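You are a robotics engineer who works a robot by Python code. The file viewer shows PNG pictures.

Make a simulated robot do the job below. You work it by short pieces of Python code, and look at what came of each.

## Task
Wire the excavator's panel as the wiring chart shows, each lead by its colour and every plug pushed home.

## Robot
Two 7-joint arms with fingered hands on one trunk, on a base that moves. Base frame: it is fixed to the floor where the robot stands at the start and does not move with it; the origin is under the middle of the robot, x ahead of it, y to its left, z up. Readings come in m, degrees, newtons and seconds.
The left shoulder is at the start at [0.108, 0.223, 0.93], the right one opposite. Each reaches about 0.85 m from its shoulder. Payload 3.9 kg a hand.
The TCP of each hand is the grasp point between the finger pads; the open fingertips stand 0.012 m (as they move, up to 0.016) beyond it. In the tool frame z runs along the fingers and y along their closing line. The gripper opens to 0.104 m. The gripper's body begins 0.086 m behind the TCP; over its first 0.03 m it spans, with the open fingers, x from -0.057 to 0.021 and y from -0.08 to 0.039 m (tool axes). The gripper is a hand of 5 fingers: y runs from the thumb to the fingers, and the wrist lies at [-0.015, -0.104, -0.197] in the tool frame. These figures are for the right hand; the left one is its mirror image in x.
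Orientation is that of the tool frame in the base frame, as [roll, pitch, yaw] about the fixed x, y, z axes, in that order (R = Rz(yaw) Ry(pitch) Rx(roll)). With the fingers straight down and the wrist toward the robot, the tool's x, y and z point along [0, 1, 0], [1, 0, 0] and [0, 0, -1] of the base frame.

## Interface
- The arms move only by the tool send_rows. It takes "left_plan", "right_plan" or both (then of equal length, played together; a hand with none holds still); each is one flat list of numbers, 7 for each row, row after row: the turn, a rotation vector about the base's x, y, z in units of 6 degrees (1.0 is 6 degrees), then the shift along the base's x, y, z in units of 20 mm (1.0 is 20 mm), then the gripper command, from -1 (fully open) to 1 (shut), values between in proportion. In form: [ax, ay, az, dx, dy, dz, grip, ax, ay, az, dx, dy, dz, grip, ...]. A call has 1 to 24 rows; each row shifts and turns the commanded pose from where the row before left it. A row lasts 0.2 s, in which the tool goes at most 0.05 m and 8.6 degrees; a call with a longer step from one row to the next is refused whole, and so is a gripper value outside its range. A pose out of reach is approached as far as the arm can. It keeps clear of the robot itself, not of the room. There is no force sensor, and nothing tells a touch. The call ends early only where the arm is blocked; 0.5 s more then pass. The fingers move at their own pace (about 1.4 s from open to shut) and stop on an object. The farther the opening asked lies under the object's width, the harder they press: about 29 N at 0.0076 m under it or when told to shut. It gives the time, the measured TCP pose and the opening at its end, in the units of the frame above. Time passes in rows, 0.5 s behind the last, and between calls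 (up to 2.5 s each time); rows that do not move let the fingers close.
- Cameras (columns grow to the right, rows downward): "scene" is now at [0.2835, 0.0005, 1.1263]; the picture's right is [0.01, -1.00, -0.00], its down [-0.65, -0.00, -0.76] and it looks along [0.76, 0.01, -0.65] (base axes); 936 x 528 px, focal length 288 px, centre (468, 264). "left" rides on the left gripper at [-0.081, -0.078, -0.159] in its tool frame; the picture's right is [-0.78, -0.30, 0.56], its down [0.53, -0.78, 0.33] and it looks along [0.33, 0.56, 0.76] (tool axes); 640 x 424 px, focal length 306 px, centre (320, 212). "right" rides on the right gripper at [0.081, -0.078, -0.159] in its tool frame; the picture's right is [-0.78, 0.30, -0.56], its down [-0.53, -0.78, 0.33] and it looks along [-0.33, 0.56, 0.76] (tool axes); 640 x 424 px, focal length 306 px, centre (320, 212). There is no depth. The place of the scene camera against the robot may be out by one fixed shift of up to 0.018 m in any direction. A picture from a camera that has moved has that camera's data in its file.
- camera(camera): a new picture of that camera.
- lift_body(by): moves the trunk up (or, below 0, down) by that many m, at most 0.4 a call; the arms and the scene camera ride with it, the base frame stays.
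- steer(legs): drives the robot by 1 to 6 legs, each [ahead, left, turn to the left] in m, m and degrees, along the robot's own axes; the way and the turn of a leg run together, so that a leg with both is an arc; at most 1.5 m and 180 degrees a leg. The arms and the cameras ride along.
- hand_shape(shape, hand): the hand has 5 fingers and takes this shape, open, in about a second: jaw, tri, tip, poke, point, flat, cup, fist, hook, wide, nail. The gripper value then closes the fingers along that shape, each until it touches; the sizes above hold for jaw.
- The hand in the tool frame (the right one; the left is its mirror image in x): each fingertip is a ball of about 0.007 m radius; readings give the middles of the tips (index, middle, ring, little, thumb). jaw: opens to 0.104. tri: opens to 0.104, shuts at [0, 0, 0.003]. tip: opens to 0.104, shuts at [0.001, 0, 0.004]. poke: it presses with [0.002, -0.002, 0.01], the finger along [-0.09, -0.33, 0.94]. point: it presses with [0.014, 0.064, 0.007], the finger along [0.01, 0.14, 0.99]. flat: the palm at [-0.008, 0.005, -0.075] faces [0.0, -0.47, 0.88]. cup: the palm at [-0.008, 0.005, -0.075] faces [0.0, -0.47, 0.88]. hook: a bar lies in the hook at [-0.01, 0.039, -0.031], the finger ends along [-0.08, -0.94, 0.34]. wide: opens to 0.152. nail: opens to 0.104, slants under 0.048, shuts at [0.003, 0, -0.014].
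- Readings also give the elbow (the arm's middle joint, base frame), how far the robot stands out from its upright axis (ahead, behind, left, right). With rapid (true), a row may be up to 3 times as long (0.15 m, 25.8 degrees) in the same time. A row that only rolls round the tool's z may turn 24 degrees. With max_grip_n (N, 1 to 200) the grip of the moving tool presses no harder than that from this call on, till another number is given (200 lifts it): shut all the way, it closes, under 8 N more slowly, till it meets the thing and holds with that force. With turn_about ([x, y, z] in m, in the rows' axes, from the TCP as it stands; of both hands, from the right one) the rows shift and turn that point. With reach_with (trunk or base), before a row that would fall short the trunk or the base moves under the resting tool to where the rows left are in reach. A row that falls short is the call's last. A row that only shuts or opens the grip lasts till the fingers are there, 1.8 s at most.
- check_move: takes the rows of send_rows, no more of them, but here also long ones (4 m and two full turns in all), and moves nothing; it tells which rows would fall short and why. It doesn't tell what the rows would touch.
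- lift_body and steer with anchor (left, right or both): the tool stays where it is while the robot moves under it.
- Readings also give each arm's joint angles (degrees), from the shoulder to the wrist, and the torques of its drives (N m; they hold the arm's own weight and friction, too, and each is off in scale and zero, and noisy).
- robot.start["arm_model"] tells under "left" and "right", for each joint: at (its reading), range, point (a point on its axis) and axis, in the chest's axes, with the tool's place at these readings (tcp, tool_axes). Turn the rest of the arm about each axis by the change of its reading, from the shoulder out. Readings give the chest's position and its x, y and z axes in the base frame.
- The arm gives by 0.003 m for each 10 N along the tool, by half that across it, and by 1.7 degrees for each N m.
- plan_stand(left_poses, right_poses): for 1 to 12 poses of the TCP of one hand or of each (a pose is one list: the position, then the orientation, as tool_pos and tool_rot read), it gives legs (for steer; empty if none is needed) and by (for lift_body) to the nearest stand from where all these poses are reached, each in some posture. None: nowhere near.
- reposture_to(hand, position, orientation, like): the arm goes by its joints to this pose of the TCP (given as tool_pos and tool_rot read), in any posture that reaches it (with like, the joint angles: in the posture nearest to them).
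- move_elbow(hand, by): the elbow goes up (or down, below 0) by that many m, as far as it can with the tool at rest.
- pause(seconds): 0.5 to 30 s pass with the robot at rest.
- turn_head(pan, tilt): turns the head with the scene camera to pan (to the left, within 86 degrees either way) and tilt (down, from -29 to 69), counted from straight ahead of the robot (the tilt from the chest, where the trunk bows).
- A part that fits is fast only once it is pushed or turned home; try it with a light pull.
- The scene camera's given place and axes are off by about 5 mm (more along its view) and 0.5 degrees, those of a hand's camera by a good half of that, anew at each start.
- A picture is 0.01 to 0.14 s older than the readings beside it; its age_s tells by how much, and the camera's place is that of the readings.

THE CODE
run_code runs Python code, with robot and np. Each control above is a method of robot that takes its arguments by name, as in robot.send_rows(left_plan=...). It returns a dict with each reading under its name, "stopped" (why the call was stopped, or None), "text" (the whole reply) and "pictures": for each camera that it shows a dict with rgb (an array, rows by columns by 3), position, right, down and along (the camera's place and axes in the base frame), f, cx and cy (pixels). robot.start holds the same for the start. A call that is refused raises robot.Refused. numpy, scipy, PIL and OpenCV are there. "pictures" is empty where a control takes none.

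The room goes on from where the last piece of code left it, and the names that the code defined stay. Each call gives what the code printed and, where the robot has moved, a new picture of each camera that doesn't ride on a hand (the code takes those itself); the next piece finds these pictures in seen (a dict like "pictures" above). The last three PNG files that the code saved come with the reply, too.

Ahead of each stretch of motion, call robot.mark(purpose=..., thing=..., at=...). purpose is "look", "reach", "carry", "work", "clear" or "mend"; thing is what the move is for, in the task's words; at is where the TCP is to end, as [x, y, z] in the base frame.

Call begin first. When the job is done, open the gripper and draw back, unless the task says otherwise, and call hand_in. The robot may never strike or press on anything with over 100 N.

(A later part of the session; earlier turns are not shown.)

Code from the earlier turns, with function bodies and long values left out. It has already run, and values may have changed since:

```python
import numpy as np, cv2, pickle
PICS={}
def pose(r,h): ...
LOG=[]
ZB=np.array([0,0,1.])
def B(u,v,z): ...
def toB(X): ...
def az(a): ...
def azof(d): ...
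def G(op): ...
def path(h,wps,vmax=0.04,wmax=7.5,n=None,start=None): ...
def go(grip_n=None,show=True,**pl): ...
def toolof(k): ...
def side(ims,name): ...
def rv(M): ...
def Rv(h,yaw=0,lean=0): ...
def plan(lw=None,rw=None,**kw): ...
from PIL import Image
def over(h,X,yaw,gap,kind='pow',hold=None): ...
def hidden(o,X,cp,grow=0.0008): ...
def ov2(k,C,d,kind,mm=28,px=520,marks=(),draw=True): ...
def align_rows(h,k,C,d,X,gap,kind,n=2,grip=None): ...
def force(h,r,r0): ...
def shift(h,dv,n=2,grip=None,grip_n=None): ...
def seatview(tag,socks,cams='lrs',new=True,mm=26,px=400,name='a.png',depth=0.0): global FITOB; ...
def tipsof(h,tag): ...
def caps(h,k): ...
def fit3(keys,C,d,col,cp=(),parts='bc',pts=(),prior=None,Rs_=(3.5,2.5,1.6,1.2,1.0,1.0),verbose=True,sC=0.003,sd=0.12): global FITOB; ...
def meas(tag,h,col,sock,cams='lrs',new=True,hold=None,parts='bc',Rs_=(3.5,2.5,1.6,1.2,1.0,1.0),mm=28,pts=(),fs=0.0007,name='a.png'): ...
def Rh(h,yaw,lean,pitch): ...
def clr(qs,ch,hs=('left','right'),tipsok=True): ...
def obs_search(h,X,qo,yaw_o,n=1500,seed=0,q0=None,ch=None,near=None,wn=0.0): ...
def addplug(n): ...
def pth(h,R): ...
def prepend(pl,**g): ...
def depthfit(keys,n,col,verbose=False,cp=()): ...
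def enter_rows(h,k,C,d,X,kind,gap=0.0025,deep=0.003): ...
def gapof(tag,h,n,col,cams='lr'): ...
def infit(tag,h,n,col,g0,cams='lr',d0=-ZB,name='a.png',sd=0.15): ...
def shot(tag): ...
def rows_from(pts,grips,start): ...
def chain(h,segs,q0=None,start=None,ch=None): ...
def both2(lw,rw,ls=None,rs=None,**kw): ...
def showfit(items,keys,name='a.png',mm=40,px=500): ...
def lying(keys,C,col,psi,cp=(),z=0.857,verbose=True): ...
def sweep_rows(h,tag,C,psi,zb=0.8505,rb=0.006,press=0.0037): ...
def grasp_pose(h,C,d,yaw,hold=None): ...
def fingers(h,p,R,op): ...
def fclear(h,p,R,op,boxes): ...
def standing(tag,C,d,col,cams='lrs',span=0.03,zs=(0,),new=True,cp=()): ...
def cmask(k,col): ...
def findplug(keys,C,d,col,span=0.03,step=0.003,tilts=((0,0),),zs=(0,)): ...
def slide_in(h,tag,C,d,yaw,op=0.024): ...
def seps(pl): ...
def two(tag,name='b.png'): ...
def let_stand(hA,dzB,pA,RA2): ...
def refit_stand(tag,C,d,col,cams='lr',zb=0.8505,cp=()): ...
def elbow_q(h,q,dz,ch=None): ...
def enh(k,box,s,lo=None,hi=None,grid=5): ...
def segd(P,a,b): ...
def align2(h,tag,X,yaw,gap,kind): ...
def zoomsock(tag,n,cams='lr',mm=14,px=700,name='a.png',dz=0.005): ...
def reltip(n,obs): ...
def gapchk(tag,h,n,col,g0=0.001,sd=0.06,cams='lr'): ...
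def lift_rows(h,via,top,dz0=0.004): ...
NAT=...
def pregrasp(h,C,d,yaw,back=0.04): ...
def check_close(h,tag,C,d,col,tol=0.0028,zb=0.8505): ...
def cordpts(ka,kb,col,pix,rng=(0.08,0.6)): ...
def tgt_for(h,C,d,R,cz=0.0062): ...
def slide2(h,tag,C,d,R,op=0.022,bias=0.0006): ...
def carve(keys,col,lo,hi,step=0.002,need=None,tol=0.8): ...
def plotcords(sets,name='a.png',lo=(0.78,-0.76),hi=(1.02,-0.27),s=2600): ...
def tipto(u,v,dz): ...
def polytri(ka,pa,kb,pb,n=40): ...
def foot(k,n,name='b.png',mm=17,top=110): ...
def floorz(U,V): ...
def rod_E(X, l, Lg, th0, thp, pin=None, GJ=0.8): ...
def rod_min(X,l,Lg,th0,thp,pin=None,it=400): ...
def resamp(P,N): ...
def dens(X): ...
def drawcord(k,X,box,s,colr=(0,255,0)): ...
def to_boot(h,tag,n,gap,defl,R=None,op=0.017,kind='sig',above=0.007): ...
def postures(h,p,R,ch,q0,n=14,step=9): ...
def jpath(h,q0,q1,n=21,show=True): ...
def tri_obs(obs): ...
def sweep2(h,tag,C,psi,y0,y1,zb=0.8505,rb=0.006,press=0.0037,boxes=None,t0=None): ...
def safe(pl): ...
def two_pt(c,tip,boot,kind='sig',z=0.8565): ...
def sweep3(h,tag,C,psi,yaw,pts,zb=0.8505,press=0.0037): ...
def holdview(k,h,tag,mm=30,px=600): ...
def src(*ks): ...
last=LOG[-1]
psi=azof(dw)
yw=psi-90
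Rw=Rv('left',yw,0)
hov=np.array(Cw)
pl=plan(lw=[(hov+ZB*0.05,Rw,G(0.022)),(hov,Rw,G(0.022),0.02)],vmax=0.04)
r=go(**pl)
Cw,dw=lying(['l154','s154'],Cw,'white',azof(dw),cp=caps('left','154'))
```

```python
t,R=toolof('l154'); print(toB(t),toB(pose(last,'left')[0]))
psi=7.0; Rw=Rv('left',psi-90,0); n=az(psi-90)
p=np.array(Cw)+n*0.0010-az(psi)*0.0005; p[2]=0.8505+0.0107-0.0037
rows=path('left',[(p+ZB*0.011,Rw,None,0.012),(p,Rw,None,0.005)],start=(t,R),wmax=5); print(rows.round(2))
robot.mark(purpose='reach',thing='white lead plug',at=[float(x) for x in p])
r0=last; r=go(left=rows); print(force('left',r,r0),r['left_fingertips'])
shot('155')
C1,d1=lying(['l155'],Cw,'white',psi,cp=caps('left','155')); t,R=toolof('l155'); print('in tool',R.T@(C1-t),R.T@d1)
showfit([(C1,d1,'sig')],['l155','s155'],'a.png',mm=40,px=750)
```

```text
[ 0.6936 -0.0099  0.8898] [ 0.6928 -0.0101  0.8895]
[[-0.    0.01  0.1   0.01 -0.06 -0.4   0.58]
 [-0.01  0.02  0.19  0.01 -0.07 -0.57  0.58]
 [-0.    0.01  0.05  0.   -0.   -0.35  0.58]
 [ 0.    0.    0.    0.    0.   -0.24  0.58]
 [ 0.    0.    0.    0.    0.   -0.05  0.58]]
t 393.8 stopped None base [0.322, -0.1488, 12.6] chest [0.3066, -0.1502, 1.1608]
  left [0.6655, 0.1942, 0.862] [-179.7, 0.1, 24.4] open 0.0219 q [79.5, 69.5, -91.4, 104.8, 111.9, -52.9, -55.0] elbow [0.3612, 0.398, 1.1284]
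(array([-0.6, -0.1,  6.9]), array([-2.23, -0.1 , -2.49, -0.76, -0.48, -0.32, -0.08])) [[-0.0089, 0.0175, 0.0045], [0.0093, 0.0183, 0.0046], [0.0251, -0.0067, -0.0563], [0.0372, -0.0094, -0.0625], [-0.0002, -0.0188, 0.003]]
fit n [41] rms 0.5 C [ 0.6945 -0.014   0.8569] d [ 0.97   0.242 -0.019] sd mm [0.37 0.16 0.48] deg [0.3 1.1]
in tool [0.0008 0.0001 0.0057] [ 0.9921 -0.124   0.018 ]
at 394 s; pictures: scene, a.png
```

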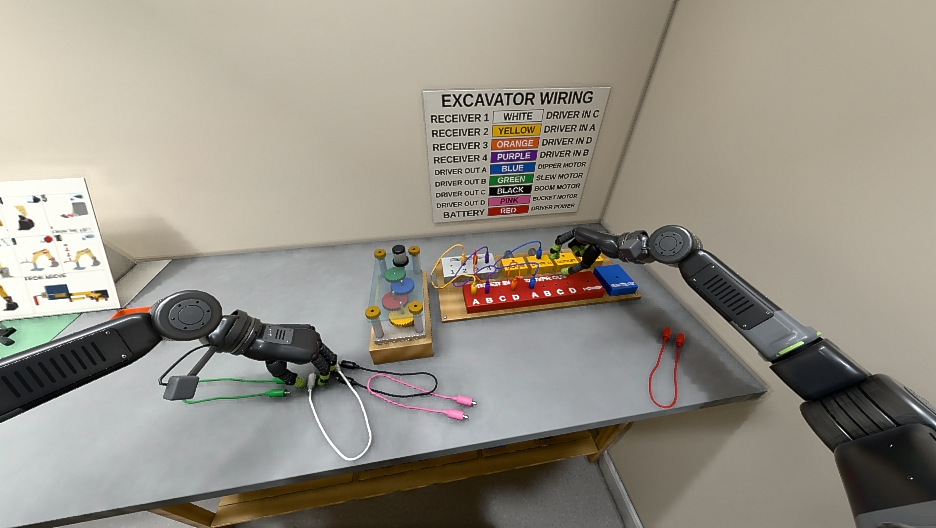

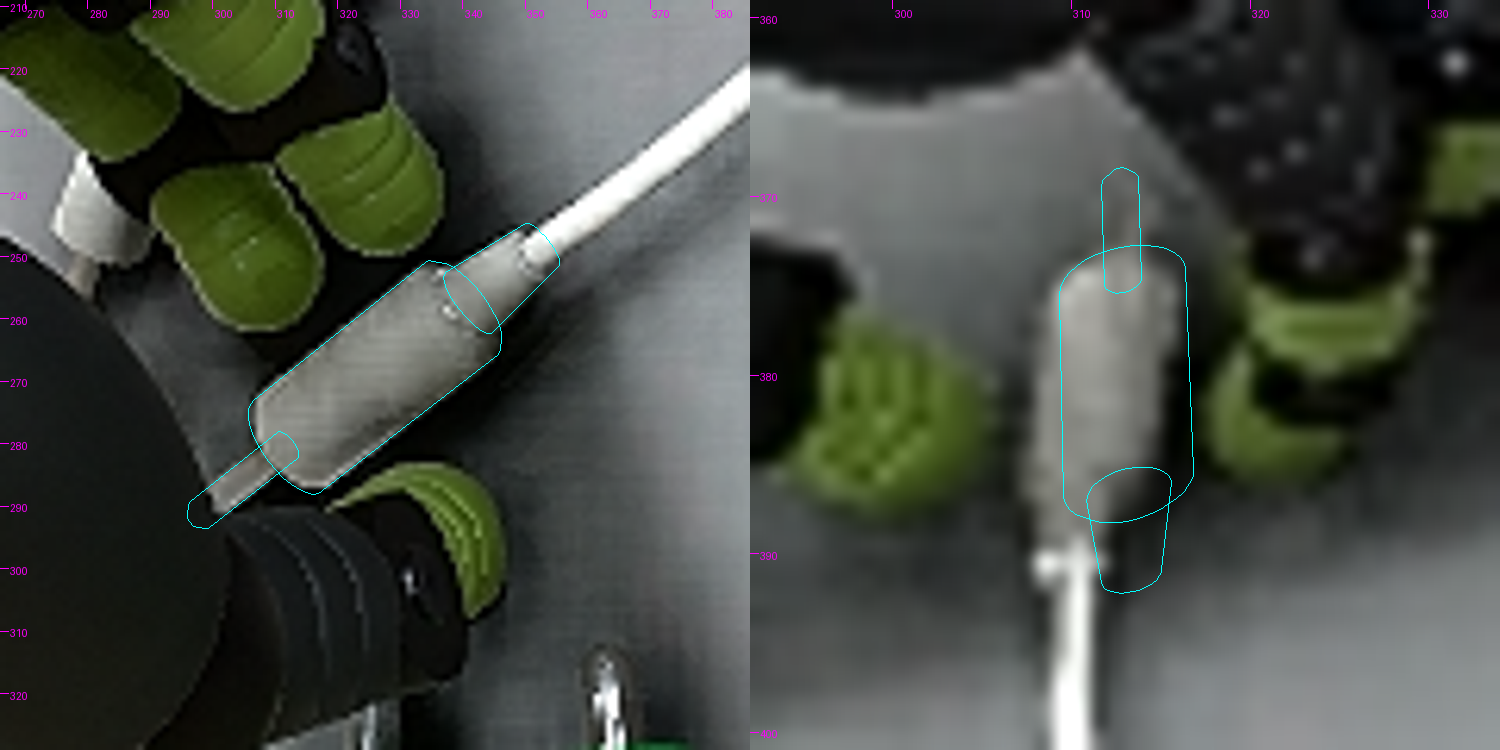

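```python
r=go(grip_n=7,left=np.array([[0,0,0,0,0,0,1.0]])); print(np.array(r['left_fingertips'])[[0,1,4]].tolist())
robot.mark(purpose='carry',thing='white lead',at=[float(x) for x in B(.77,-.315,1.193)])
rows=np.zeros((5,7)); rows[:,5]=np.array([2.5,2.5,4,7,8])/20; rows[:,6]=1
r=go(left=rows); print(np.array(r['left_fingertips'])[[0,1,4]].tolist())
shot('156')
t,R=toolof('l156'); C1,d1=fit3(['l156','s156'],t+R@np.array([0.0008,-0.003,0.004]),R@np.array([1,0,0.]),'white',caps('left','156'),parts='bcp'); print('in tool',R.T@(C1-t),R.T@d1)
side([holdview('l156','left','156'),holdview('s156','left','156')],'b.png')
showfit([(C1,d1,'sig')],['l156','s156'],'a.png',mm=40,px=600)
```

```text
t 394.9 stopped None base [0.322, -0.1488, 12.6] chest [0.3064, -0.1499, 1.1607]
  left [0.6652, 0.1963, 0.863] [-179.5, 0.1, 24.4] open 0.0106 q [79.6, 69.5, -91.4, 104.8, 111.8, -53.1, -54.9] elbow [0.3612, 0.398, 1.1284]
[[-0.0079, 0.0121, 0.0038], [0.0095, 0.0109, 0.0034], [-0.0002, -0.0166, 0.0039]]
t 396.4 stopped None base [0.322, -0.1488, 12.6] chest [0.307, -0.1506, 1.1609]
  left [0.6648, 0.1949, 0.8823] [-180.0, 0.4, 24.4] open 0.0037 q [81.1, 70.4, -89.8, 106.0, 112.5, -55.3, -53.4] elbow [0.3574, 0.399, 1.1339]
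[[-0.0081, 0.0088, 0.0043], [0.0083, 0.008, 0.0041], [0.0008, -0.0143, 0.0044]]
fit n [26, 22] rms 0.62 C [ 0.6923 -0.0109  0.8773] d [ 0.969  0.201 -0.146] sd mm [0.25 0.12 0.29] deg [0.3 1.1]
in tool [-0.001  -0.0031  0.0046] [ 0.9865 -0.0845  0.1405]
at 396 s; pictures: scene, b.png, a.png
```

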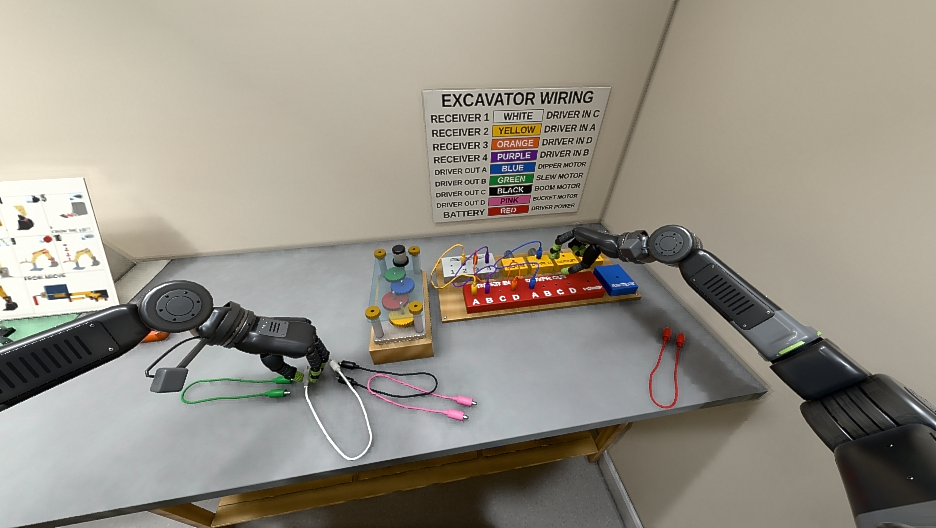

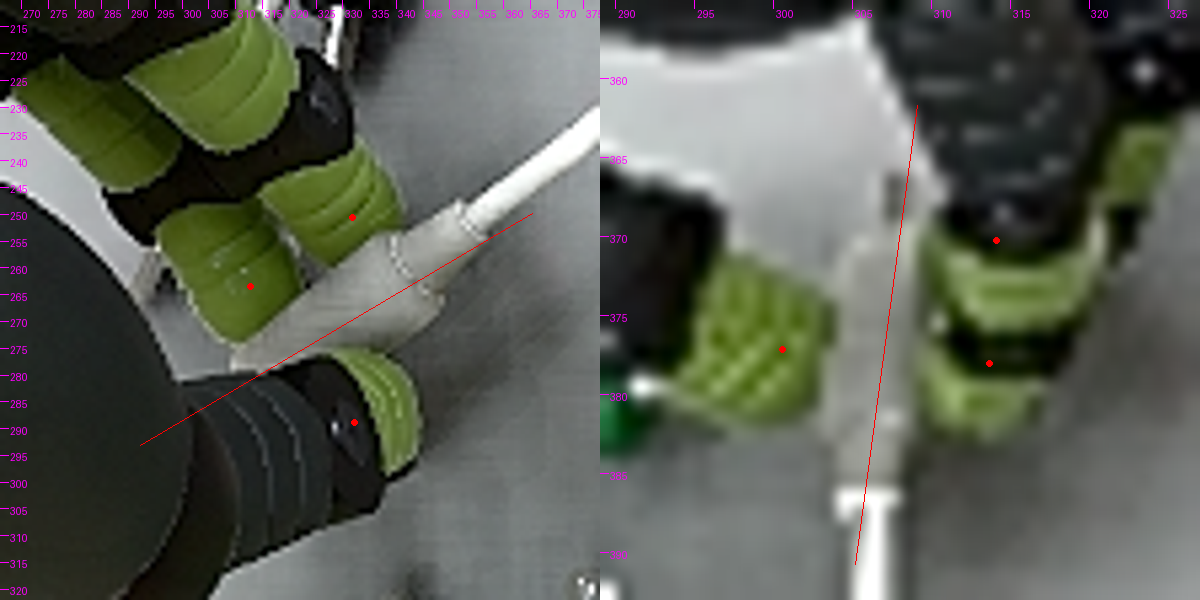

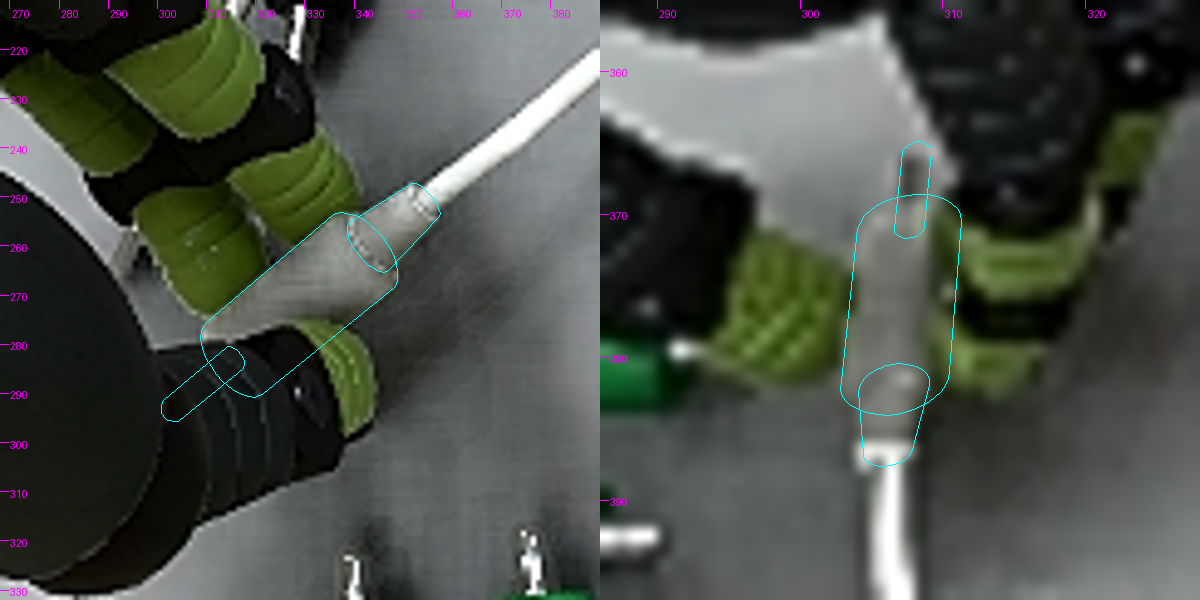

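```python
print([k for k in PICS if k[0]=='s'][-25:])
for L in LOG[-60:]:
    print(L['t'],toB(L['left_tool_pos']).round(3),round(azof(pose(L,'left')[1][:,1])),L['left_opening'],'|',toB(L['right_tool_pos']).round(3),round(azof(pose(L,'right')[1][:,1])),L['right_opening'])
side([Image.fromarray(PICS[k]['rgb']) for k in ('s150','s151')],'a.png')
```

```text
['s132', 's133', 's134', 's135', 's136', 's137', 's138', 's139', 's140', 's141', 's142', 's143', 's144', 's145', 's146', 's147', 's148', 's149', 's150', 's151', 's152', 's153', 's154', 's155', 's156']
242.4 [ 0.761 -0.342  0.928] 4 0.0002 | [ 0.944 -0.348  0.915] 5 0.0027
244.2 [ 0.76  -0.341  0.928] 4 0.0002 | [ 0.944 -0.348  0.902] 5 0.0023
244.9 [ 0.76  -0.342  0.929] 4 0.0002 | [ 0.942 -0.349  0.9  ] 5 0.0004
245.9 [ 0.762 -0.341  0.928] 4 0.0002 | [ 0.942 -0.349  0.902] 5 0.0005
249.1 [ 0.732 -0.329  0.919] 3 0.0002 | [ 0.839 -0.394  0.953] 0 0.0295
251.2 [ 0.732 -0.329  0.919] 3 0.0002 | [ 0.854 -0.402  0.899] 28 0.0274
253.1 [ 0.732 -0.329  0.919] 3 0.0002 | [ 0.854 -0.402  0.899] 28 0.0
255.6 [ 0.732 -0.329  0.919] 3 0.0002 | [ 0.883 -0.415  0.994] -26 0.0
261.3 [ 0.733 -0.328  0.919] 3 0.0002 | [ 0.917 -0.469  0.99 ] -45 0.0
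263.2 [ 0.733 -0.329  0.918] 3 0.0002 | [ 0.887 -0.504  0.96 ] -57 0.0
265.7 [ 0.733 -0.328  0.918] 3 0.0002 | [ 0.886 -0.504  0.999] -45 0.0286
271.7 [ 0.834 -0.348  0.927] -8 0.0001 | [ 0.889 -0.493  0.977] 12 0.0134
274.2 [ 0.836 -0.347  0.918] -8 0.0001 | [ 0.889 -0.492  0.977] 12 0.0122
276.0 [ 0.834 -0.347  0.899] -8 0.0003 | [ 0.889 -0.492  0.977] 12 0.0113
277.5 [ 0.836 -0.35   0.924] -8 0.0193 | [ 0.89  -0.492  0.977] 12 0.0129
278.8 [ 0.836 -0.351  0.925] -8 0.0001 | [ 0.889 -0.493  0.976] 12 0.0121
280.3 [ 0.838 -0.351  0.917] -8 0.0002 | [ 0.889 -0.493  0.977] 12 0.0121
281.6 [ 0.838 -0.35   0.92 ] -8 0.0001 | [ 0.891 -0.494  0.977] 12 0.0124
284.9 [ 0.743 -0.347  0.986] -12 0.0311 | [ 0.89  -0.494  0.977] 12 0.0119
287.6 [ 0.744 -0.347  0.986] -12 0.0311 | [ 0.883 -0.493  0.97 ] 7 0.0274
289.4 [ 0.743 -0.347  0.987] -12 0.0311 | [ 0.835 -0.486  1.02 ] 10 0.0274
293.8 [ 0.743 -0.347  0.986] -12 0.0311 | [ 0.761 -0.71   0.989] -6 0.0277
296.8 [ 0.836 -0.448  0.926] -5 0.0184 | [ 0.761 -0.71   0.989] -6 0.0277
298.1 [ 0.836 -0.447  0.923] -5 0.0045 | [ 0.761 -0.71   0.989] -6 0.0277
299.5 [ 0.835 -0.447  0.917] -5 0.0038 | [ 0.757 -0.709  0.991] -6 0.0277
300.1 [ 0.835 -0.445  0.916] -5 0.0041 | [ 0.757 -0.709  0.991] -6 0.0277
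301.9 [ 0.835 -0.446  0.919] -5 0.0032 | [ 0.761 -0.71   0.989] -6 0.0277
303.5 [ 0.835 -0.445  0.917] -5 0.0364 | [ 0.761 -0.71   0.989] -6 0.0277
307.1 [ 0.665 -0.376  0.925] -12 0.025 | [ 0.753 -0.771  0.888] -17 0.0238
309.2 [ 0.664 -0.375  0.925] -12 0.025 | [ 0.754 -0.789  0.86 ] -5 0.0218
310.7 [ 0.663 -0.375  0.926] -12 0.025 | [ 0.754 -0.786  0.862] -5 0.0073
312.3 [ 0.665 -0.375  0.925] -12 0.025 | [ 0.755 -0.785  0.881] -5 0.0039
317.0 [ 0.666 -0.375  0.925] -12 0.025 | [ 0.701 -0.586  1.193] -5 0.0028
318.5 [ 0.661 -0.457  0.89 ] 8 0.0243 | [ 0.701 -0.585  1.194] -5 0.0028
319.9 [ 0.667 -0.491  0.882] 8 0.0224 | [ 0.701 -0.585  1.194] -5 0.0028
321.4 [ 0.667 -0.491  0.882] 8 0.0051 | [ 0.701 -0.585  1.194] -5 0.0028
326.1 [ 0.665 -0.322  1.09 ] -5 0.003 | [ 0.668 -0.47   0.877] -5 0.0028
328.8 [ 0.666 -0.321  1.138] -5 0.003 | [ 0.667 -0.48   0.896] -8 0.0325
331.6 [ 0.666 -0.321  1.138] -5 0.003 | [ 0.683 -0.412  0.881] -12 0.0268
332.9 [ 0.666 -0.321  1.138] -5 0.003 | [ 0.683 -0.412  0.881] -12 0.0058
336.5 [ 0.764 -0.361  0.93 ] -5 0.0031 | [ 0.947 -0.412  0.927] 0 0.0037
338.7 [ 0.764 -0.361  0.93 ] -5 0.0031 | [ 0.949 -0.413  0.915] 0 0.0038
340.4 [ 0.764 -0.361  0.929] -5 0.0031 | [ 0.946 -0.413  0.901] 0 0.0057
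341.3 [ 0.765 -0.362  0.93 ] -5 0.0031 | [ 0.947 -0.412  0.902] 0 0.0041
345.4 [ 0.837 -0.384  0.925] -8 0.0031 | [ 0.84  -0.558  0.951] 15 0.0297
347.8 [ 0.836 -0.382  0.914] -8 0.0031 | [ 0.84  -0.558  0.951] 15 0.0297
349.4 [ 0.837 -0.384  0.902] -8 0.0033 | [ 0.839 -0.556  0.951] 15 0.0297
350.3 [ 0.835 -0.384  0.904] -8 0.0027 | [ 0.839 -0.558  0.949] 15 0.0297
353.8 [ 0.808 -0.417  0.9  ] 0 0.0 | [ 0.839 -0.557  0.95 ] 15 0.0297
356.6 [ 0.795 -0.417  0.916] 0 0.0 | [ 0.839 -0.558  0.95 ] 15 0.0297
362.8 [ 0.892 -0.42   0.894] 0 0.0 | [ 0.839 -0.558  0.95 ] 15 0.0297
373.7 [0.817 0.122 0.892] 58 0.022 | [ 0.839 -0.557  0.952] 15 0.0297
376.0 [0.843 0.106 0.86 ] 58 0.0201 | [ 0.839 -0.557  0.952] 15 0.0297
376.7 [0.844 0.106 0.861] 58 0.0177 | [ 0.839 -0.557  0.952] 15 0.0297
378.6 [0.844 0.105 0.88 ] 57 0.0117 | [ 0.839 -0.557  0.952] 15 0.0297
385.1 [0.714 0.021 1.239] -12 0.0118 | [ 0.839 -0.557  0.952] 15 0.0297
392.5 [ 0.693 -0.01   0.89 ] -85 0.0208 | [ 0.839 -0.556  0.952] 15 0.0297
393.8 [ 0.693 -0.014  0.862] -83 0.0219 | [ 0.839 -0.558  0.951] 15 0.0297
394.9 [ 0.693 -0.012  0.863] -83 0.0106 | [ 0.839 -0.557  0.951] 15 0.0297
396.4 [ 0.693 -0.013  0.882] -83 0.0037 | [ 0.838 -0.557  0.951] 15 0.0297
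at 396 s; pictures: a.png
```

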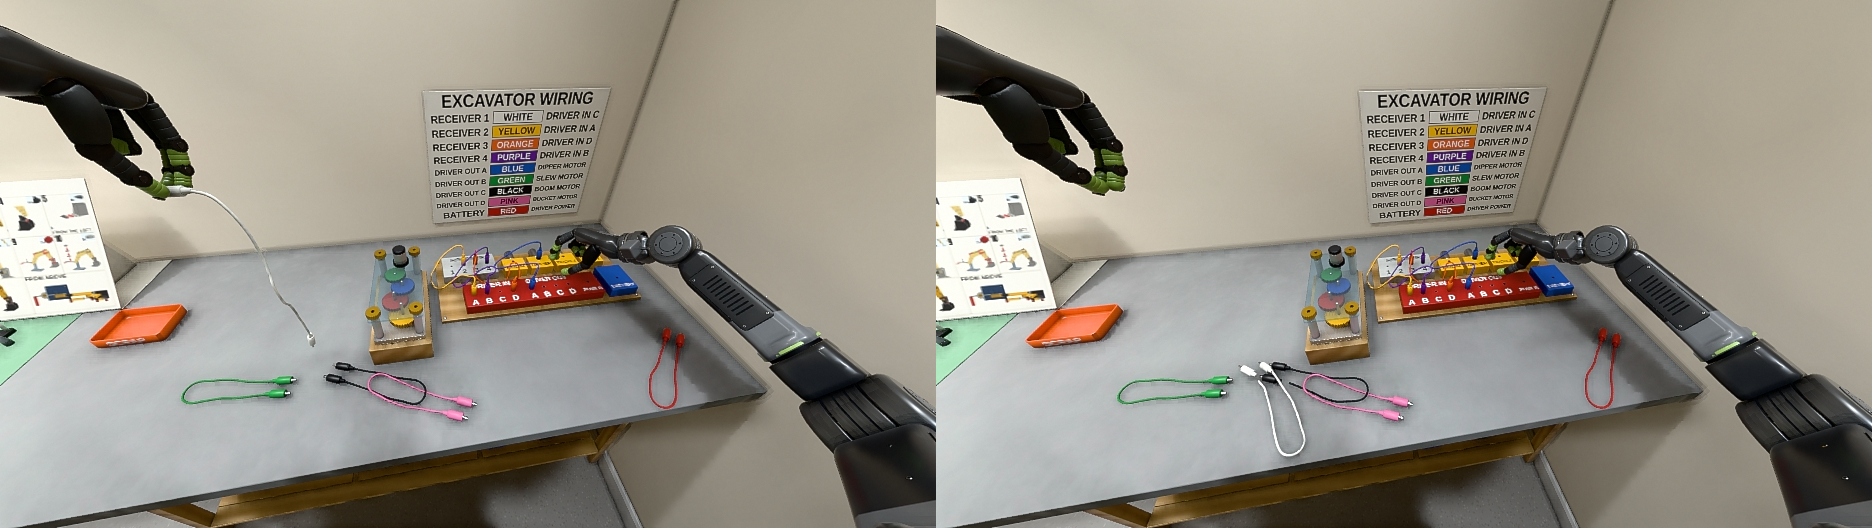

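```python
for L in LOG:
    if 205<L['t']<243: print(L['t'],toB(L['left_tool_pos']).round(3),round(azof(pose(L,'left')[1][:,1])),L['left_opening'],'|',toB(L['right_tool_pos']).round(3),round(azof(pose(L,'right')[1][:,1])),toB(pose(L,'right')[1][:,2]).round(2),L['right_opening'],np.round(L['right_joint angles']),L['robot x, y, heading'])
p0,R0=pose(last,'left')
lw=[(B(.697,-.018,1.15),Rv('left',-80),1,0.022),(B(.70,-.08,1.235),Rv('left',-70),1,0.022),(B(.715,-.22,1.235),Rv('left',-50),1,0.022),(B(.77,-.315,1.225),Rv('left',-25),1,0.018),(B(.77,-.315,1.193),Rv('left',-25),1,0.01)]
rw=[(B(.80,-.55,.985),Rh('right',10,20,15)),(B(.725,-.49,.93),Rh('right',5,16,0),G(0.024))]
pl=both2(lw,rw); print(len(pl['left'])); safe(pl)
```

```text
206.2 [ 0.777 -0.334  1.191] -57 0.0038 | [ 0.703 -0.435  0.882] -13 [ 0.16  0.09 -0.98] 0.0288 [ 81.  52. -97. 128.  28. -76.  97.] [0.322, -0.1488, 12.6]
207.5 [ 0.776 -0.334  1.191] -57 0.0038 | [ 0.698 -0.424  0.884] -13 [ 0.16  0.09 -0.98] 0.0254 [ 81.  50. -97. 129.  27. -78.  98.] [0.322, -0.1488, 12.6]
208.2 [ 0.776 -0.334  1.191] -57 0.0038 | [ 0.697 -0.42   0.884] -13 [ 0.16  0.09 -0.98] 0.0192 [ 80.  49. -96. 129.  27. -79.  99.] [0.322, -0.1488, 12.6]
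209.3 [ 0.776 -0.334  1.191] -57 0.0038 | [ 0.697 -0.42   0.883] -13 [ 0.16  0.09 -0.98] 0.0039 [ 80.  49. -96. 129.  27. -79.  99.] [0.322, -0.1488, 12.6]
213.8 [ 0.725 -0.354  0.877] -57 0.0034 | [ 0.666 -0.474  1.091] -22 [ 0.04  0.1  -0.99] 0.0028 [108.  56. -79. 128.  73. -97.  88.] [0.322, -0.1488, 12.6]
216.7 [ 0.723 -0.336  0.9  ] -35 0.0335 | [ 0.667 -0.475  1.142] -22 [ 0.04  0.1  -0.99] 0.0028 [ 114.   53.  -76.  122.   80. -101.   84.] [0.322, -0.1488, 12.6]
223.5 [ 0.702 -0.413  0.892] -20 0.0319 | [ 0.667 -0.474  1.142] -22 [ 0.04  0.1  -0.99] 0.0028 [ 114.   53.  -76.  122.   80. -101.   84.] [0.322, -0.1488, 12.6]
224.9 [ 0.69  -0.447  0.884] -20 0.0236 | [ 0.667 -0.475  1.142] -22 [ 0.04  0.1  -0.99] 0.0028 [ 114.   53.  -76.  122.   80. -101.   84.] [0.322, -0.1488, 12.6]
226.2 [ 0.69  -0.447  0.884] -20 0.0051 | [ 0.667 -0.475  1.142] -22 [ 0.04  0.1  -0.99] 0.0028 [ 114.   53.  -76.  122.   80. -101.   84.] [0.322, -0.1488, 12.6]
233.4 [ 0.678 -0.335  0.904] -4 0.0002 | [ 0.832 -0.352  0.927] 5 [ 0.22  0.13 -0.97] 0.0023 [ 84.  35. -90. 102.  38. -58.  73.] [0.322, -0.1488, 12.6]
238.2 [ 0.678 -0.335  0.904] -4 0.0002 | [ 0.831 -0.355  0.926] 5 [ 0.22  0.13 -0.97] 0.0023 [ 84.  36. -90. 102.  37. -58.  73.] [0.322, -0.1488, 12.6]
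240.9 [ 0.763 -0.341  0.927] 4 0.0002 | [ 0.943 -0.349  0.927] 5 [ 0.2   0.1  -0.97] 0.0027 [ 87.  21. -90.  70.  50. -48.  55.] [0.322, -0.1488, 12.6]
242.4 [ 0.761 -0.342  0.928] 4 0.0002 | [ 0.944 -0.348  0.915] 5 [ 0.21  0.11 -0.97] 0.0027 [ 85.  21. -90.  69.  48. -46.  56.] [0.322, -0.1488, 12.6]
left 34 q [126.  14. -94.  81.  93. -75.  50.] elbow end [0.58 0.02 1.34] minV 0.016 minZ 1.136 wrist [ 0.68 -0.26  1.39] err 0.0 margin 26.0
right 34 q [ 54.  60. -49. 114.  64. -64.  43.] elbow end [ 0.39 -0.75  1.06] minV -0.754 minZ 1.034 wrist [ 0.62 -0.57  1.12] err 0.0 margin 30.0
[(0.023, 'r:wallR', 22, 'elbow'), (0.042, 'r:pOA', 0, 'tips'), (0.058, 'l:gear', 2, 'fing'), (0.065, 'r:pID', 33, 'fing'), (0.079, 'r:pDipper', 0, 'fing')]
34
safe
at 396 s; pictures: scene
```

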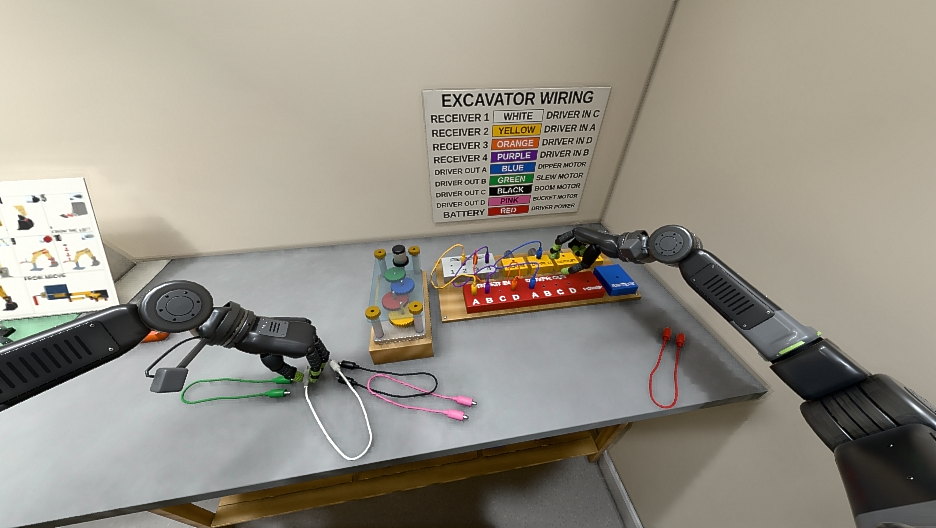

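```python
rw=[(B(.80,-.54,.985),Rh('right',10,20,15)),(B(.728,-.48,.925),Rh('right',3,16,0),G(0.024))]
pl=both2(lw,rw)
if safe(pl):
    robot.mark(purpose='carry',thing='white lead: let its other plug stand up',at=[float(x) for x in B(.77,-.315,1.193)])
    r=go(**pl); print(np.array(r['left_fingertips'])[[0,1,4]].tolist(),r['stands out'])
    shot('157'); two('157')
```

```text
left 34 q [126.  14. -94.  81.  93. -75.  50.] elbow end [0.58 0.02 1.34] minV 0.016 minZ 1.136 wrist [ 0.68 -0.26  1.39] err 0.0 margin 26.0
right 34 q [ 54.  58. -50. 115.  60. -66.  47.] elbow end [ 0.4  -0.74  1.05] minV -0.75 minZ 1.034 wrist [ 0.63 -0.55  1.11] err 0.0 margin 29.0
[(0.027, 'r:wallR', 21, 'elbow'), (0.042, 'r:pOA', 0, 'tips'), (0.057, 'r:pID', 33, 'fing'), (0.058, 'l:gear', 2, 'fing'), (0.079, 'r:pDipper', 0, 'fing')]
safe
t 405.1 stopped None base [0.322, -0.1488, 12.6] chest [0.3091, -0.1522, 1.1579]
  left [0.8305, -0.0699, 1.1909] [-179.9, -0.3, 82.3] open 0.0036 q [127.2, 14.7, -95.0, 82.0, 94.3, -73.7, 50.0] elbow [0.5432, 0.1985, 1.336]
  right [0.839, -0.2401, 0.9244] [179.9, -15.7, 110.4] open 0.0252 q [54.0, 57.7, -49.9, 115.3, 59.7, -65.9, 47.5] elbow [0.6047, -0.589, 1.0494]
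[[-0.0081, 0.0088, 0.0043], [0.0095, 0.0085, 0.0036], [0.0008, -0.0143, 0.0044]] [0.564, 0.382, 0.351, 0.572]
at 405 s; pictures: scene, b.png
```

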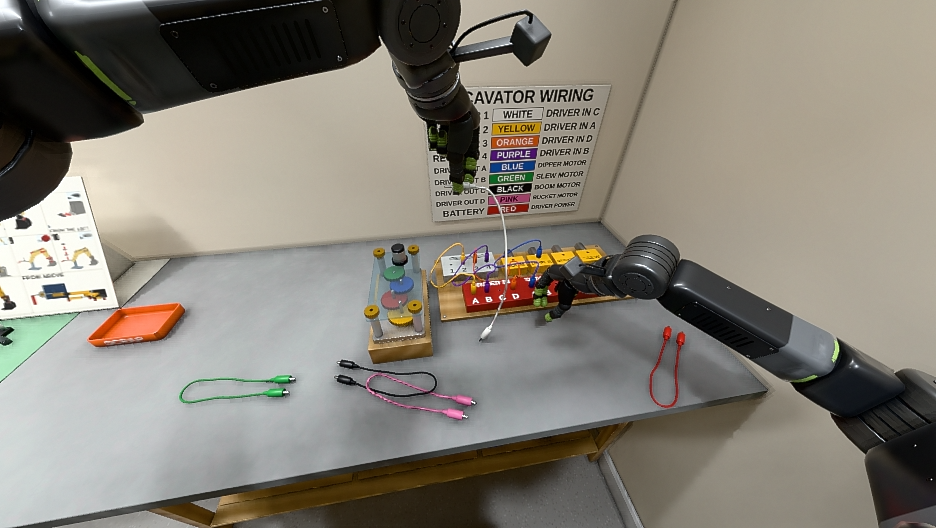

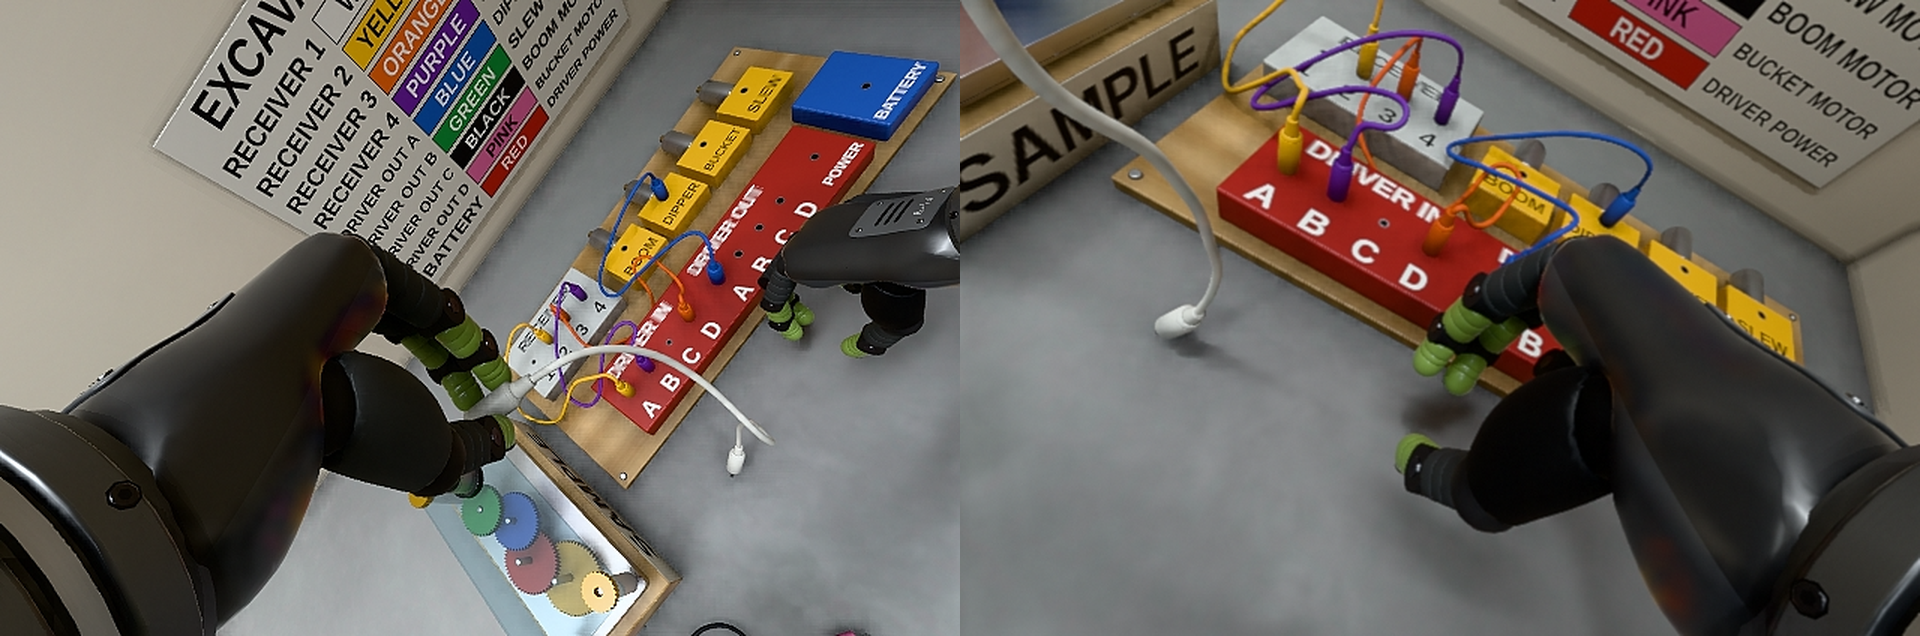

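```python
X=tri_obs([('r157',145,214),('l157',490.7,307),('s157',486,333)])
Xb=tri_obs([('r157',161,205),('l157',491.5,297),('s157',491,325)])
d=(X-Xb)/np.linalg.norm(X-Xb); print(toB(d))
Cs,ds=standing('157',X,d,'white',span=0.006,new=False); print(toB(Cs),toB(ds))
Cs,ds=refit_stand('157',Cs,ds,'white',cams='lrs'); print(toB(Cs),toB(ds))
```

```text
[ 0.7299 -0.3579  0.8746] [('r157', [0.43, 0.62]), ('l157', [-0.1, 0.37]), ('s157', [-0.01, -0.21])]
[ 0.7339 -0.369   0.8931] [('r157', [-0.33, 0.47]), ('l157', [-0.43, 0.03]), ('s157', [0.17, -0.05])]
[-0.181   0.5074 -0.8425]
coarse 3.0 [ 0.7359 -0.3579  0.8746] [ 0.13  0.39 -0.91]
fit n [42, 26, 35] rms 1.06 C [ 0.7306 -0.3574  0.8727] d [-0.024  0.502 -0.864] sd mm [0.12 0.24 0.44] deg [0.5 0.3]
tip z 0.8492 tilt 30.2
[ 0.7306 -0.3574  0.8727] [-0.0236  0.5023 -0.8644]
fit n [41, 23, 38] rms 0.72 C [ 0.7303 -0.3576  0.8734] d [-0.077  0.523 -0.849] sd mm [0.13 0.19 0.34] deg [0.6 0.4]
[ 0.7303 -0.3576  0.8734] [-0.077   0.5229 -0.8489]
at 405 s; pictures: a.png
```

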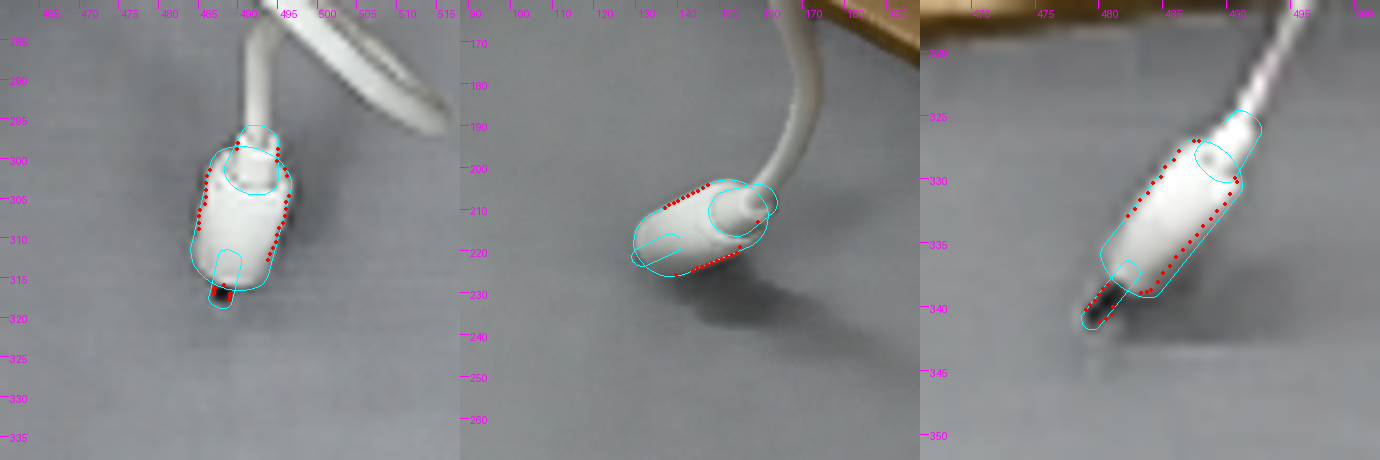

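```python
p0,R0=pose(last,'left')
lw=[(p0+B(0,0.022,0.009),R0,1,0.008)]
rw=[(B(.729,-.398,.893),Rh('right',0,18,4),G(0.026),0.02)]
pl=both2(lw,rw)
if safe(pl):
    robot.mark(purpose='reach',thing='white lead: standing plug',at=[float(x) for x in B(.729,-.348,.882)])
    r=go(**pl); print(np.array(r['left_fingertips'])[[0,1,4]].tolist(),r['stands out'])
    shot('158'); two('158')
    tip=Cs+ds*0.0272
    Cs,ds=standing('158',tip+B(0,-0.004,0.026),B(0,.15,-.99),'white',span=0.02,new=False)
    Cs,ds=refit_stand('158',Cs,ds,'white',cams='lrs'); print(toB(Cs),toB(ds))
```

```text
left 6 q [128.  18. -95.  84.  95. -75.  48.] elbow end [0.57 0.04 1.34] minV 0.025 minZ 1.336 wrist [ 0.68 -0.24  1.4 ] err 0.0 margin 38.0
right 6 q [ 50.  47. -54. 119.  40. -68.  63.] elbow end [ 0.43 -0.71  1.  ] minV -0.74 minZ 1.003 wrist [ 0.61 -0.47  1.07] err 0.0 margin 25.0
[(0.037, 'r:wallR', 0, 'elbow'), (0.048, 'r:pID', 2, 'fing'), (0.049, 'r:pOA', 0, 'fing'), (0.05, 'r:pIB', 5, 'fing'), (0.063, 'r:panel', 5, 'mcp')]
safe
t 406.6 stopped None base [0.322, -0.1488, 12.6] chest [0.3087, -0.1508, 1.1569]
  left [0.8221, -0.0484, 1.2023] [-179.9, -0.2, 82.3] open 0.0036 q [127.8, 18.0, -94.1, 83.8, 94.8, -74.8, 48.5] elbow [0.5358, 0.214, 1.3355]
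  right [0.8137, -0.1613, 0.8938] [176.0, -18.0, 108.4] open 0.0258 q [50.3, 47.2, -54.9, 119.4, 40.4, -67.4, 63.3] elbow [0.6182, -0.5435, 1.0074]
[[-0.0081, 0.0088, 0.0043], [0.0095, 0.0085, 0.0036], [0.0008, -0.0143, 0.0044]] [0.562, 0.382, 0.37, 0.529]
coarse 3.0 [ 0.7322 -0.3274  0.8763] [-0.29 -0.14 -0.95]
fit n [0, 0, 0] rms 0.0 C [ 0.7322 -0.3274  0.8763] d [-0.287 -0.144 -0.947] sd mm [3. 3. 3.] deg [17.2 17.2]
tip z 0.8505 tilt 18.7
fit n [0, 0, 0] rms 0.03 C [ 0.7322 -0.3274  0.8765] d [-0.302 -0.151 -0.941] sd mm [3.   3.   2.05] deg [16.2 14. ]
[ 0.7322 -0.3274  0.8765] [-0.3018 -0.1509 -0.9414]
at 407 s; pictures: scene, b.png, a.png
```

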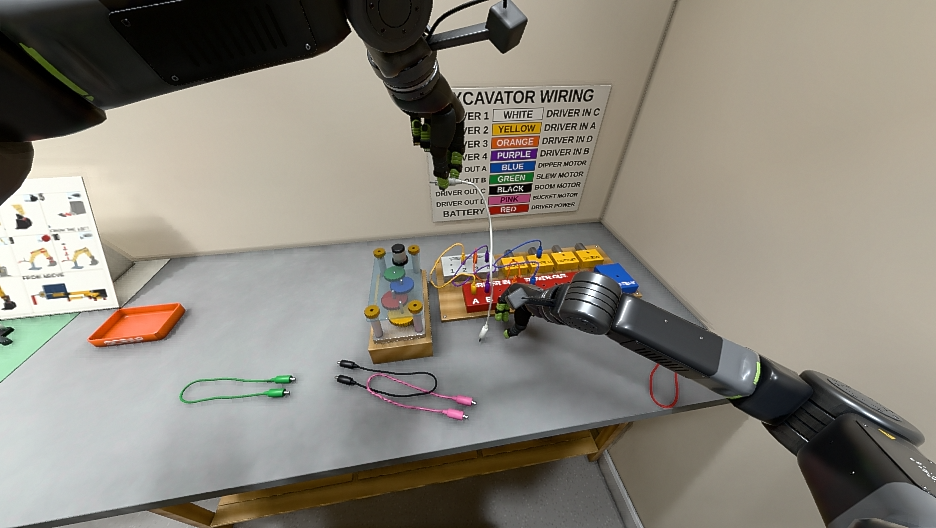

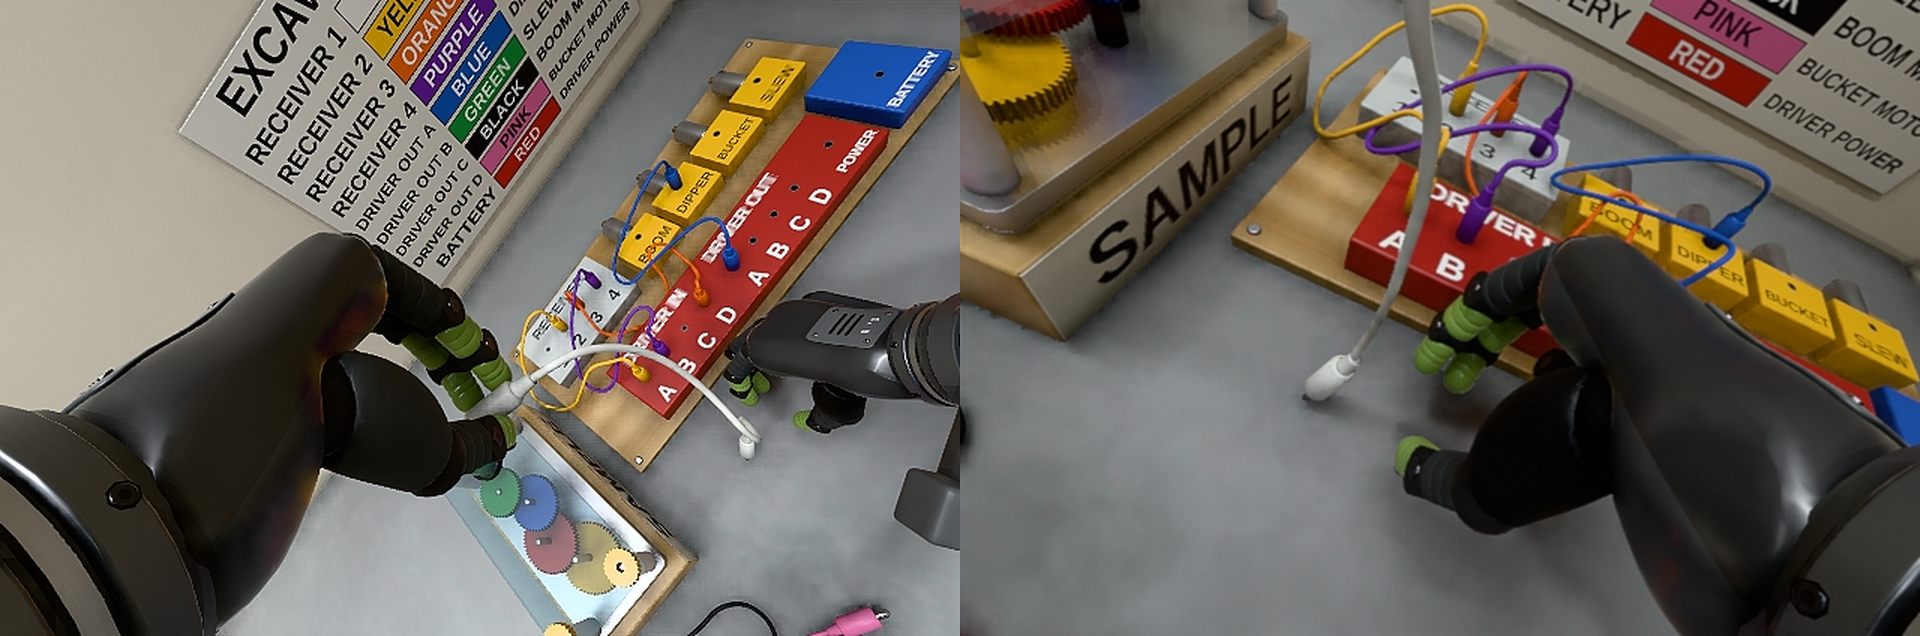

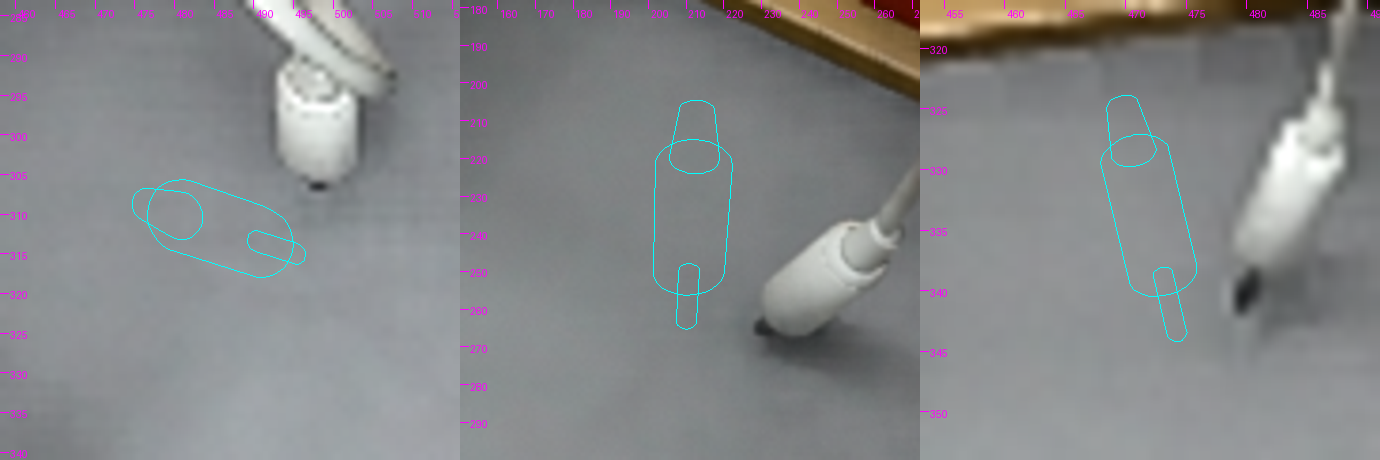

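```python
T=tri_obs([('r158',229.5,265.5),('l158',498,306.8),('s158',479,341.5)])
Xb=tri_obs([('r158',262,238.5),('s158',486.5,324)])
d=(T-Xb)/np.linalg.norm(T-Xb); print(toB(d),np.linalg.norm(T-Xb))
Cs,ds=refit_stand('158',T-d*0.0265,d,'white',cams='lrs'); print(toB(Cs),toB(ds))
```

```text
[ 0.7284 -0.3431  0.8506] [('r158', [-1.06, 0.11]), ('l158', [-0.28, -0.3]), ('s158', [0.24, 0.01])]
[ 0.7328 -0.3584  0.8998] [('r158', [-0.22, -1.18]), ('s158', [0.24, 0.26])]
[-0.0848  0.2954 -0.9516] 0.051627991416443975
fit n [18, 20, 27] rms 0.54 C [ 0.7309 -0.3523  0.8765] d [-0.101  0.313 -0.945] sd mm [0.18 0.12 0.36] deg [1.1 0.3]
[ 0.7309 -0.3523  0.8765] [-0.1011  0.3125 -0.9445]
at 407 s; pictures: a.png
```

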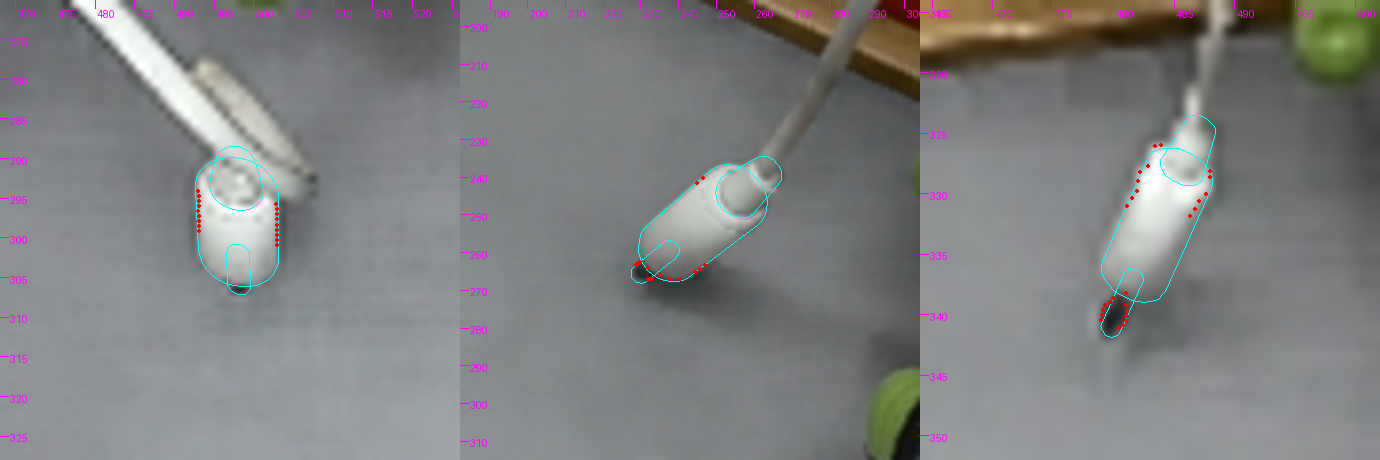

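```python
tg,Rg=grasp_pose('right',Cs,ds,0,hold=(NAT['right'][0],np.array([-.25,-.08,.96]))); print(toB(tg),toB(Rg[:,2]).round(2))
rows,tg=slide2('right','158',Cs,ds,Rg,op=0.022,bias=0.001); print(toB(tg)); safe({'right':rows}); print(rows.round(2))
```

```text
[ 0.7305 -0.3568  0.8813] [-0.02  0.54 -0.84]
in-hand dir [-0.25 -0.08  0.96]
right 5 q [ 46.  44. -53. 114.  49. -57.  64.] elbow end [ 0.43 -0.69  0.98] minV -0.704 minZ 0.984 wrist [ 0.63 -0.47  1.04] err 0.0 margin 26.0
[(0.038, 'r:panel', 3, 'mcp'), (0.043, 'r:pIB', 2, 'fing'), (0.045, 'r:pIA', 4, 'fing'), (0.053, 'r:bench', 4, 'mcp2')]
[ 0.7308 -0.3546  0.8818]
safe
[[ 0.47  0.34  0.03 -0.08  0.36 -0.15  0.5 ]
 [ 0.85  0.61  0.06 -0.14  0.6  -0.23  0.5 ]
 [ 0.8   0.58  0.06 -0.13  0.52 -0.14  0.5 ]
 [ 0.    0.    0.   -0.13  0.44 -0.08  0.55]
 [ 0.    0.    0.   -0.06  0.17 -0.02  0.58]]
at 407 s; pictures: scene
```

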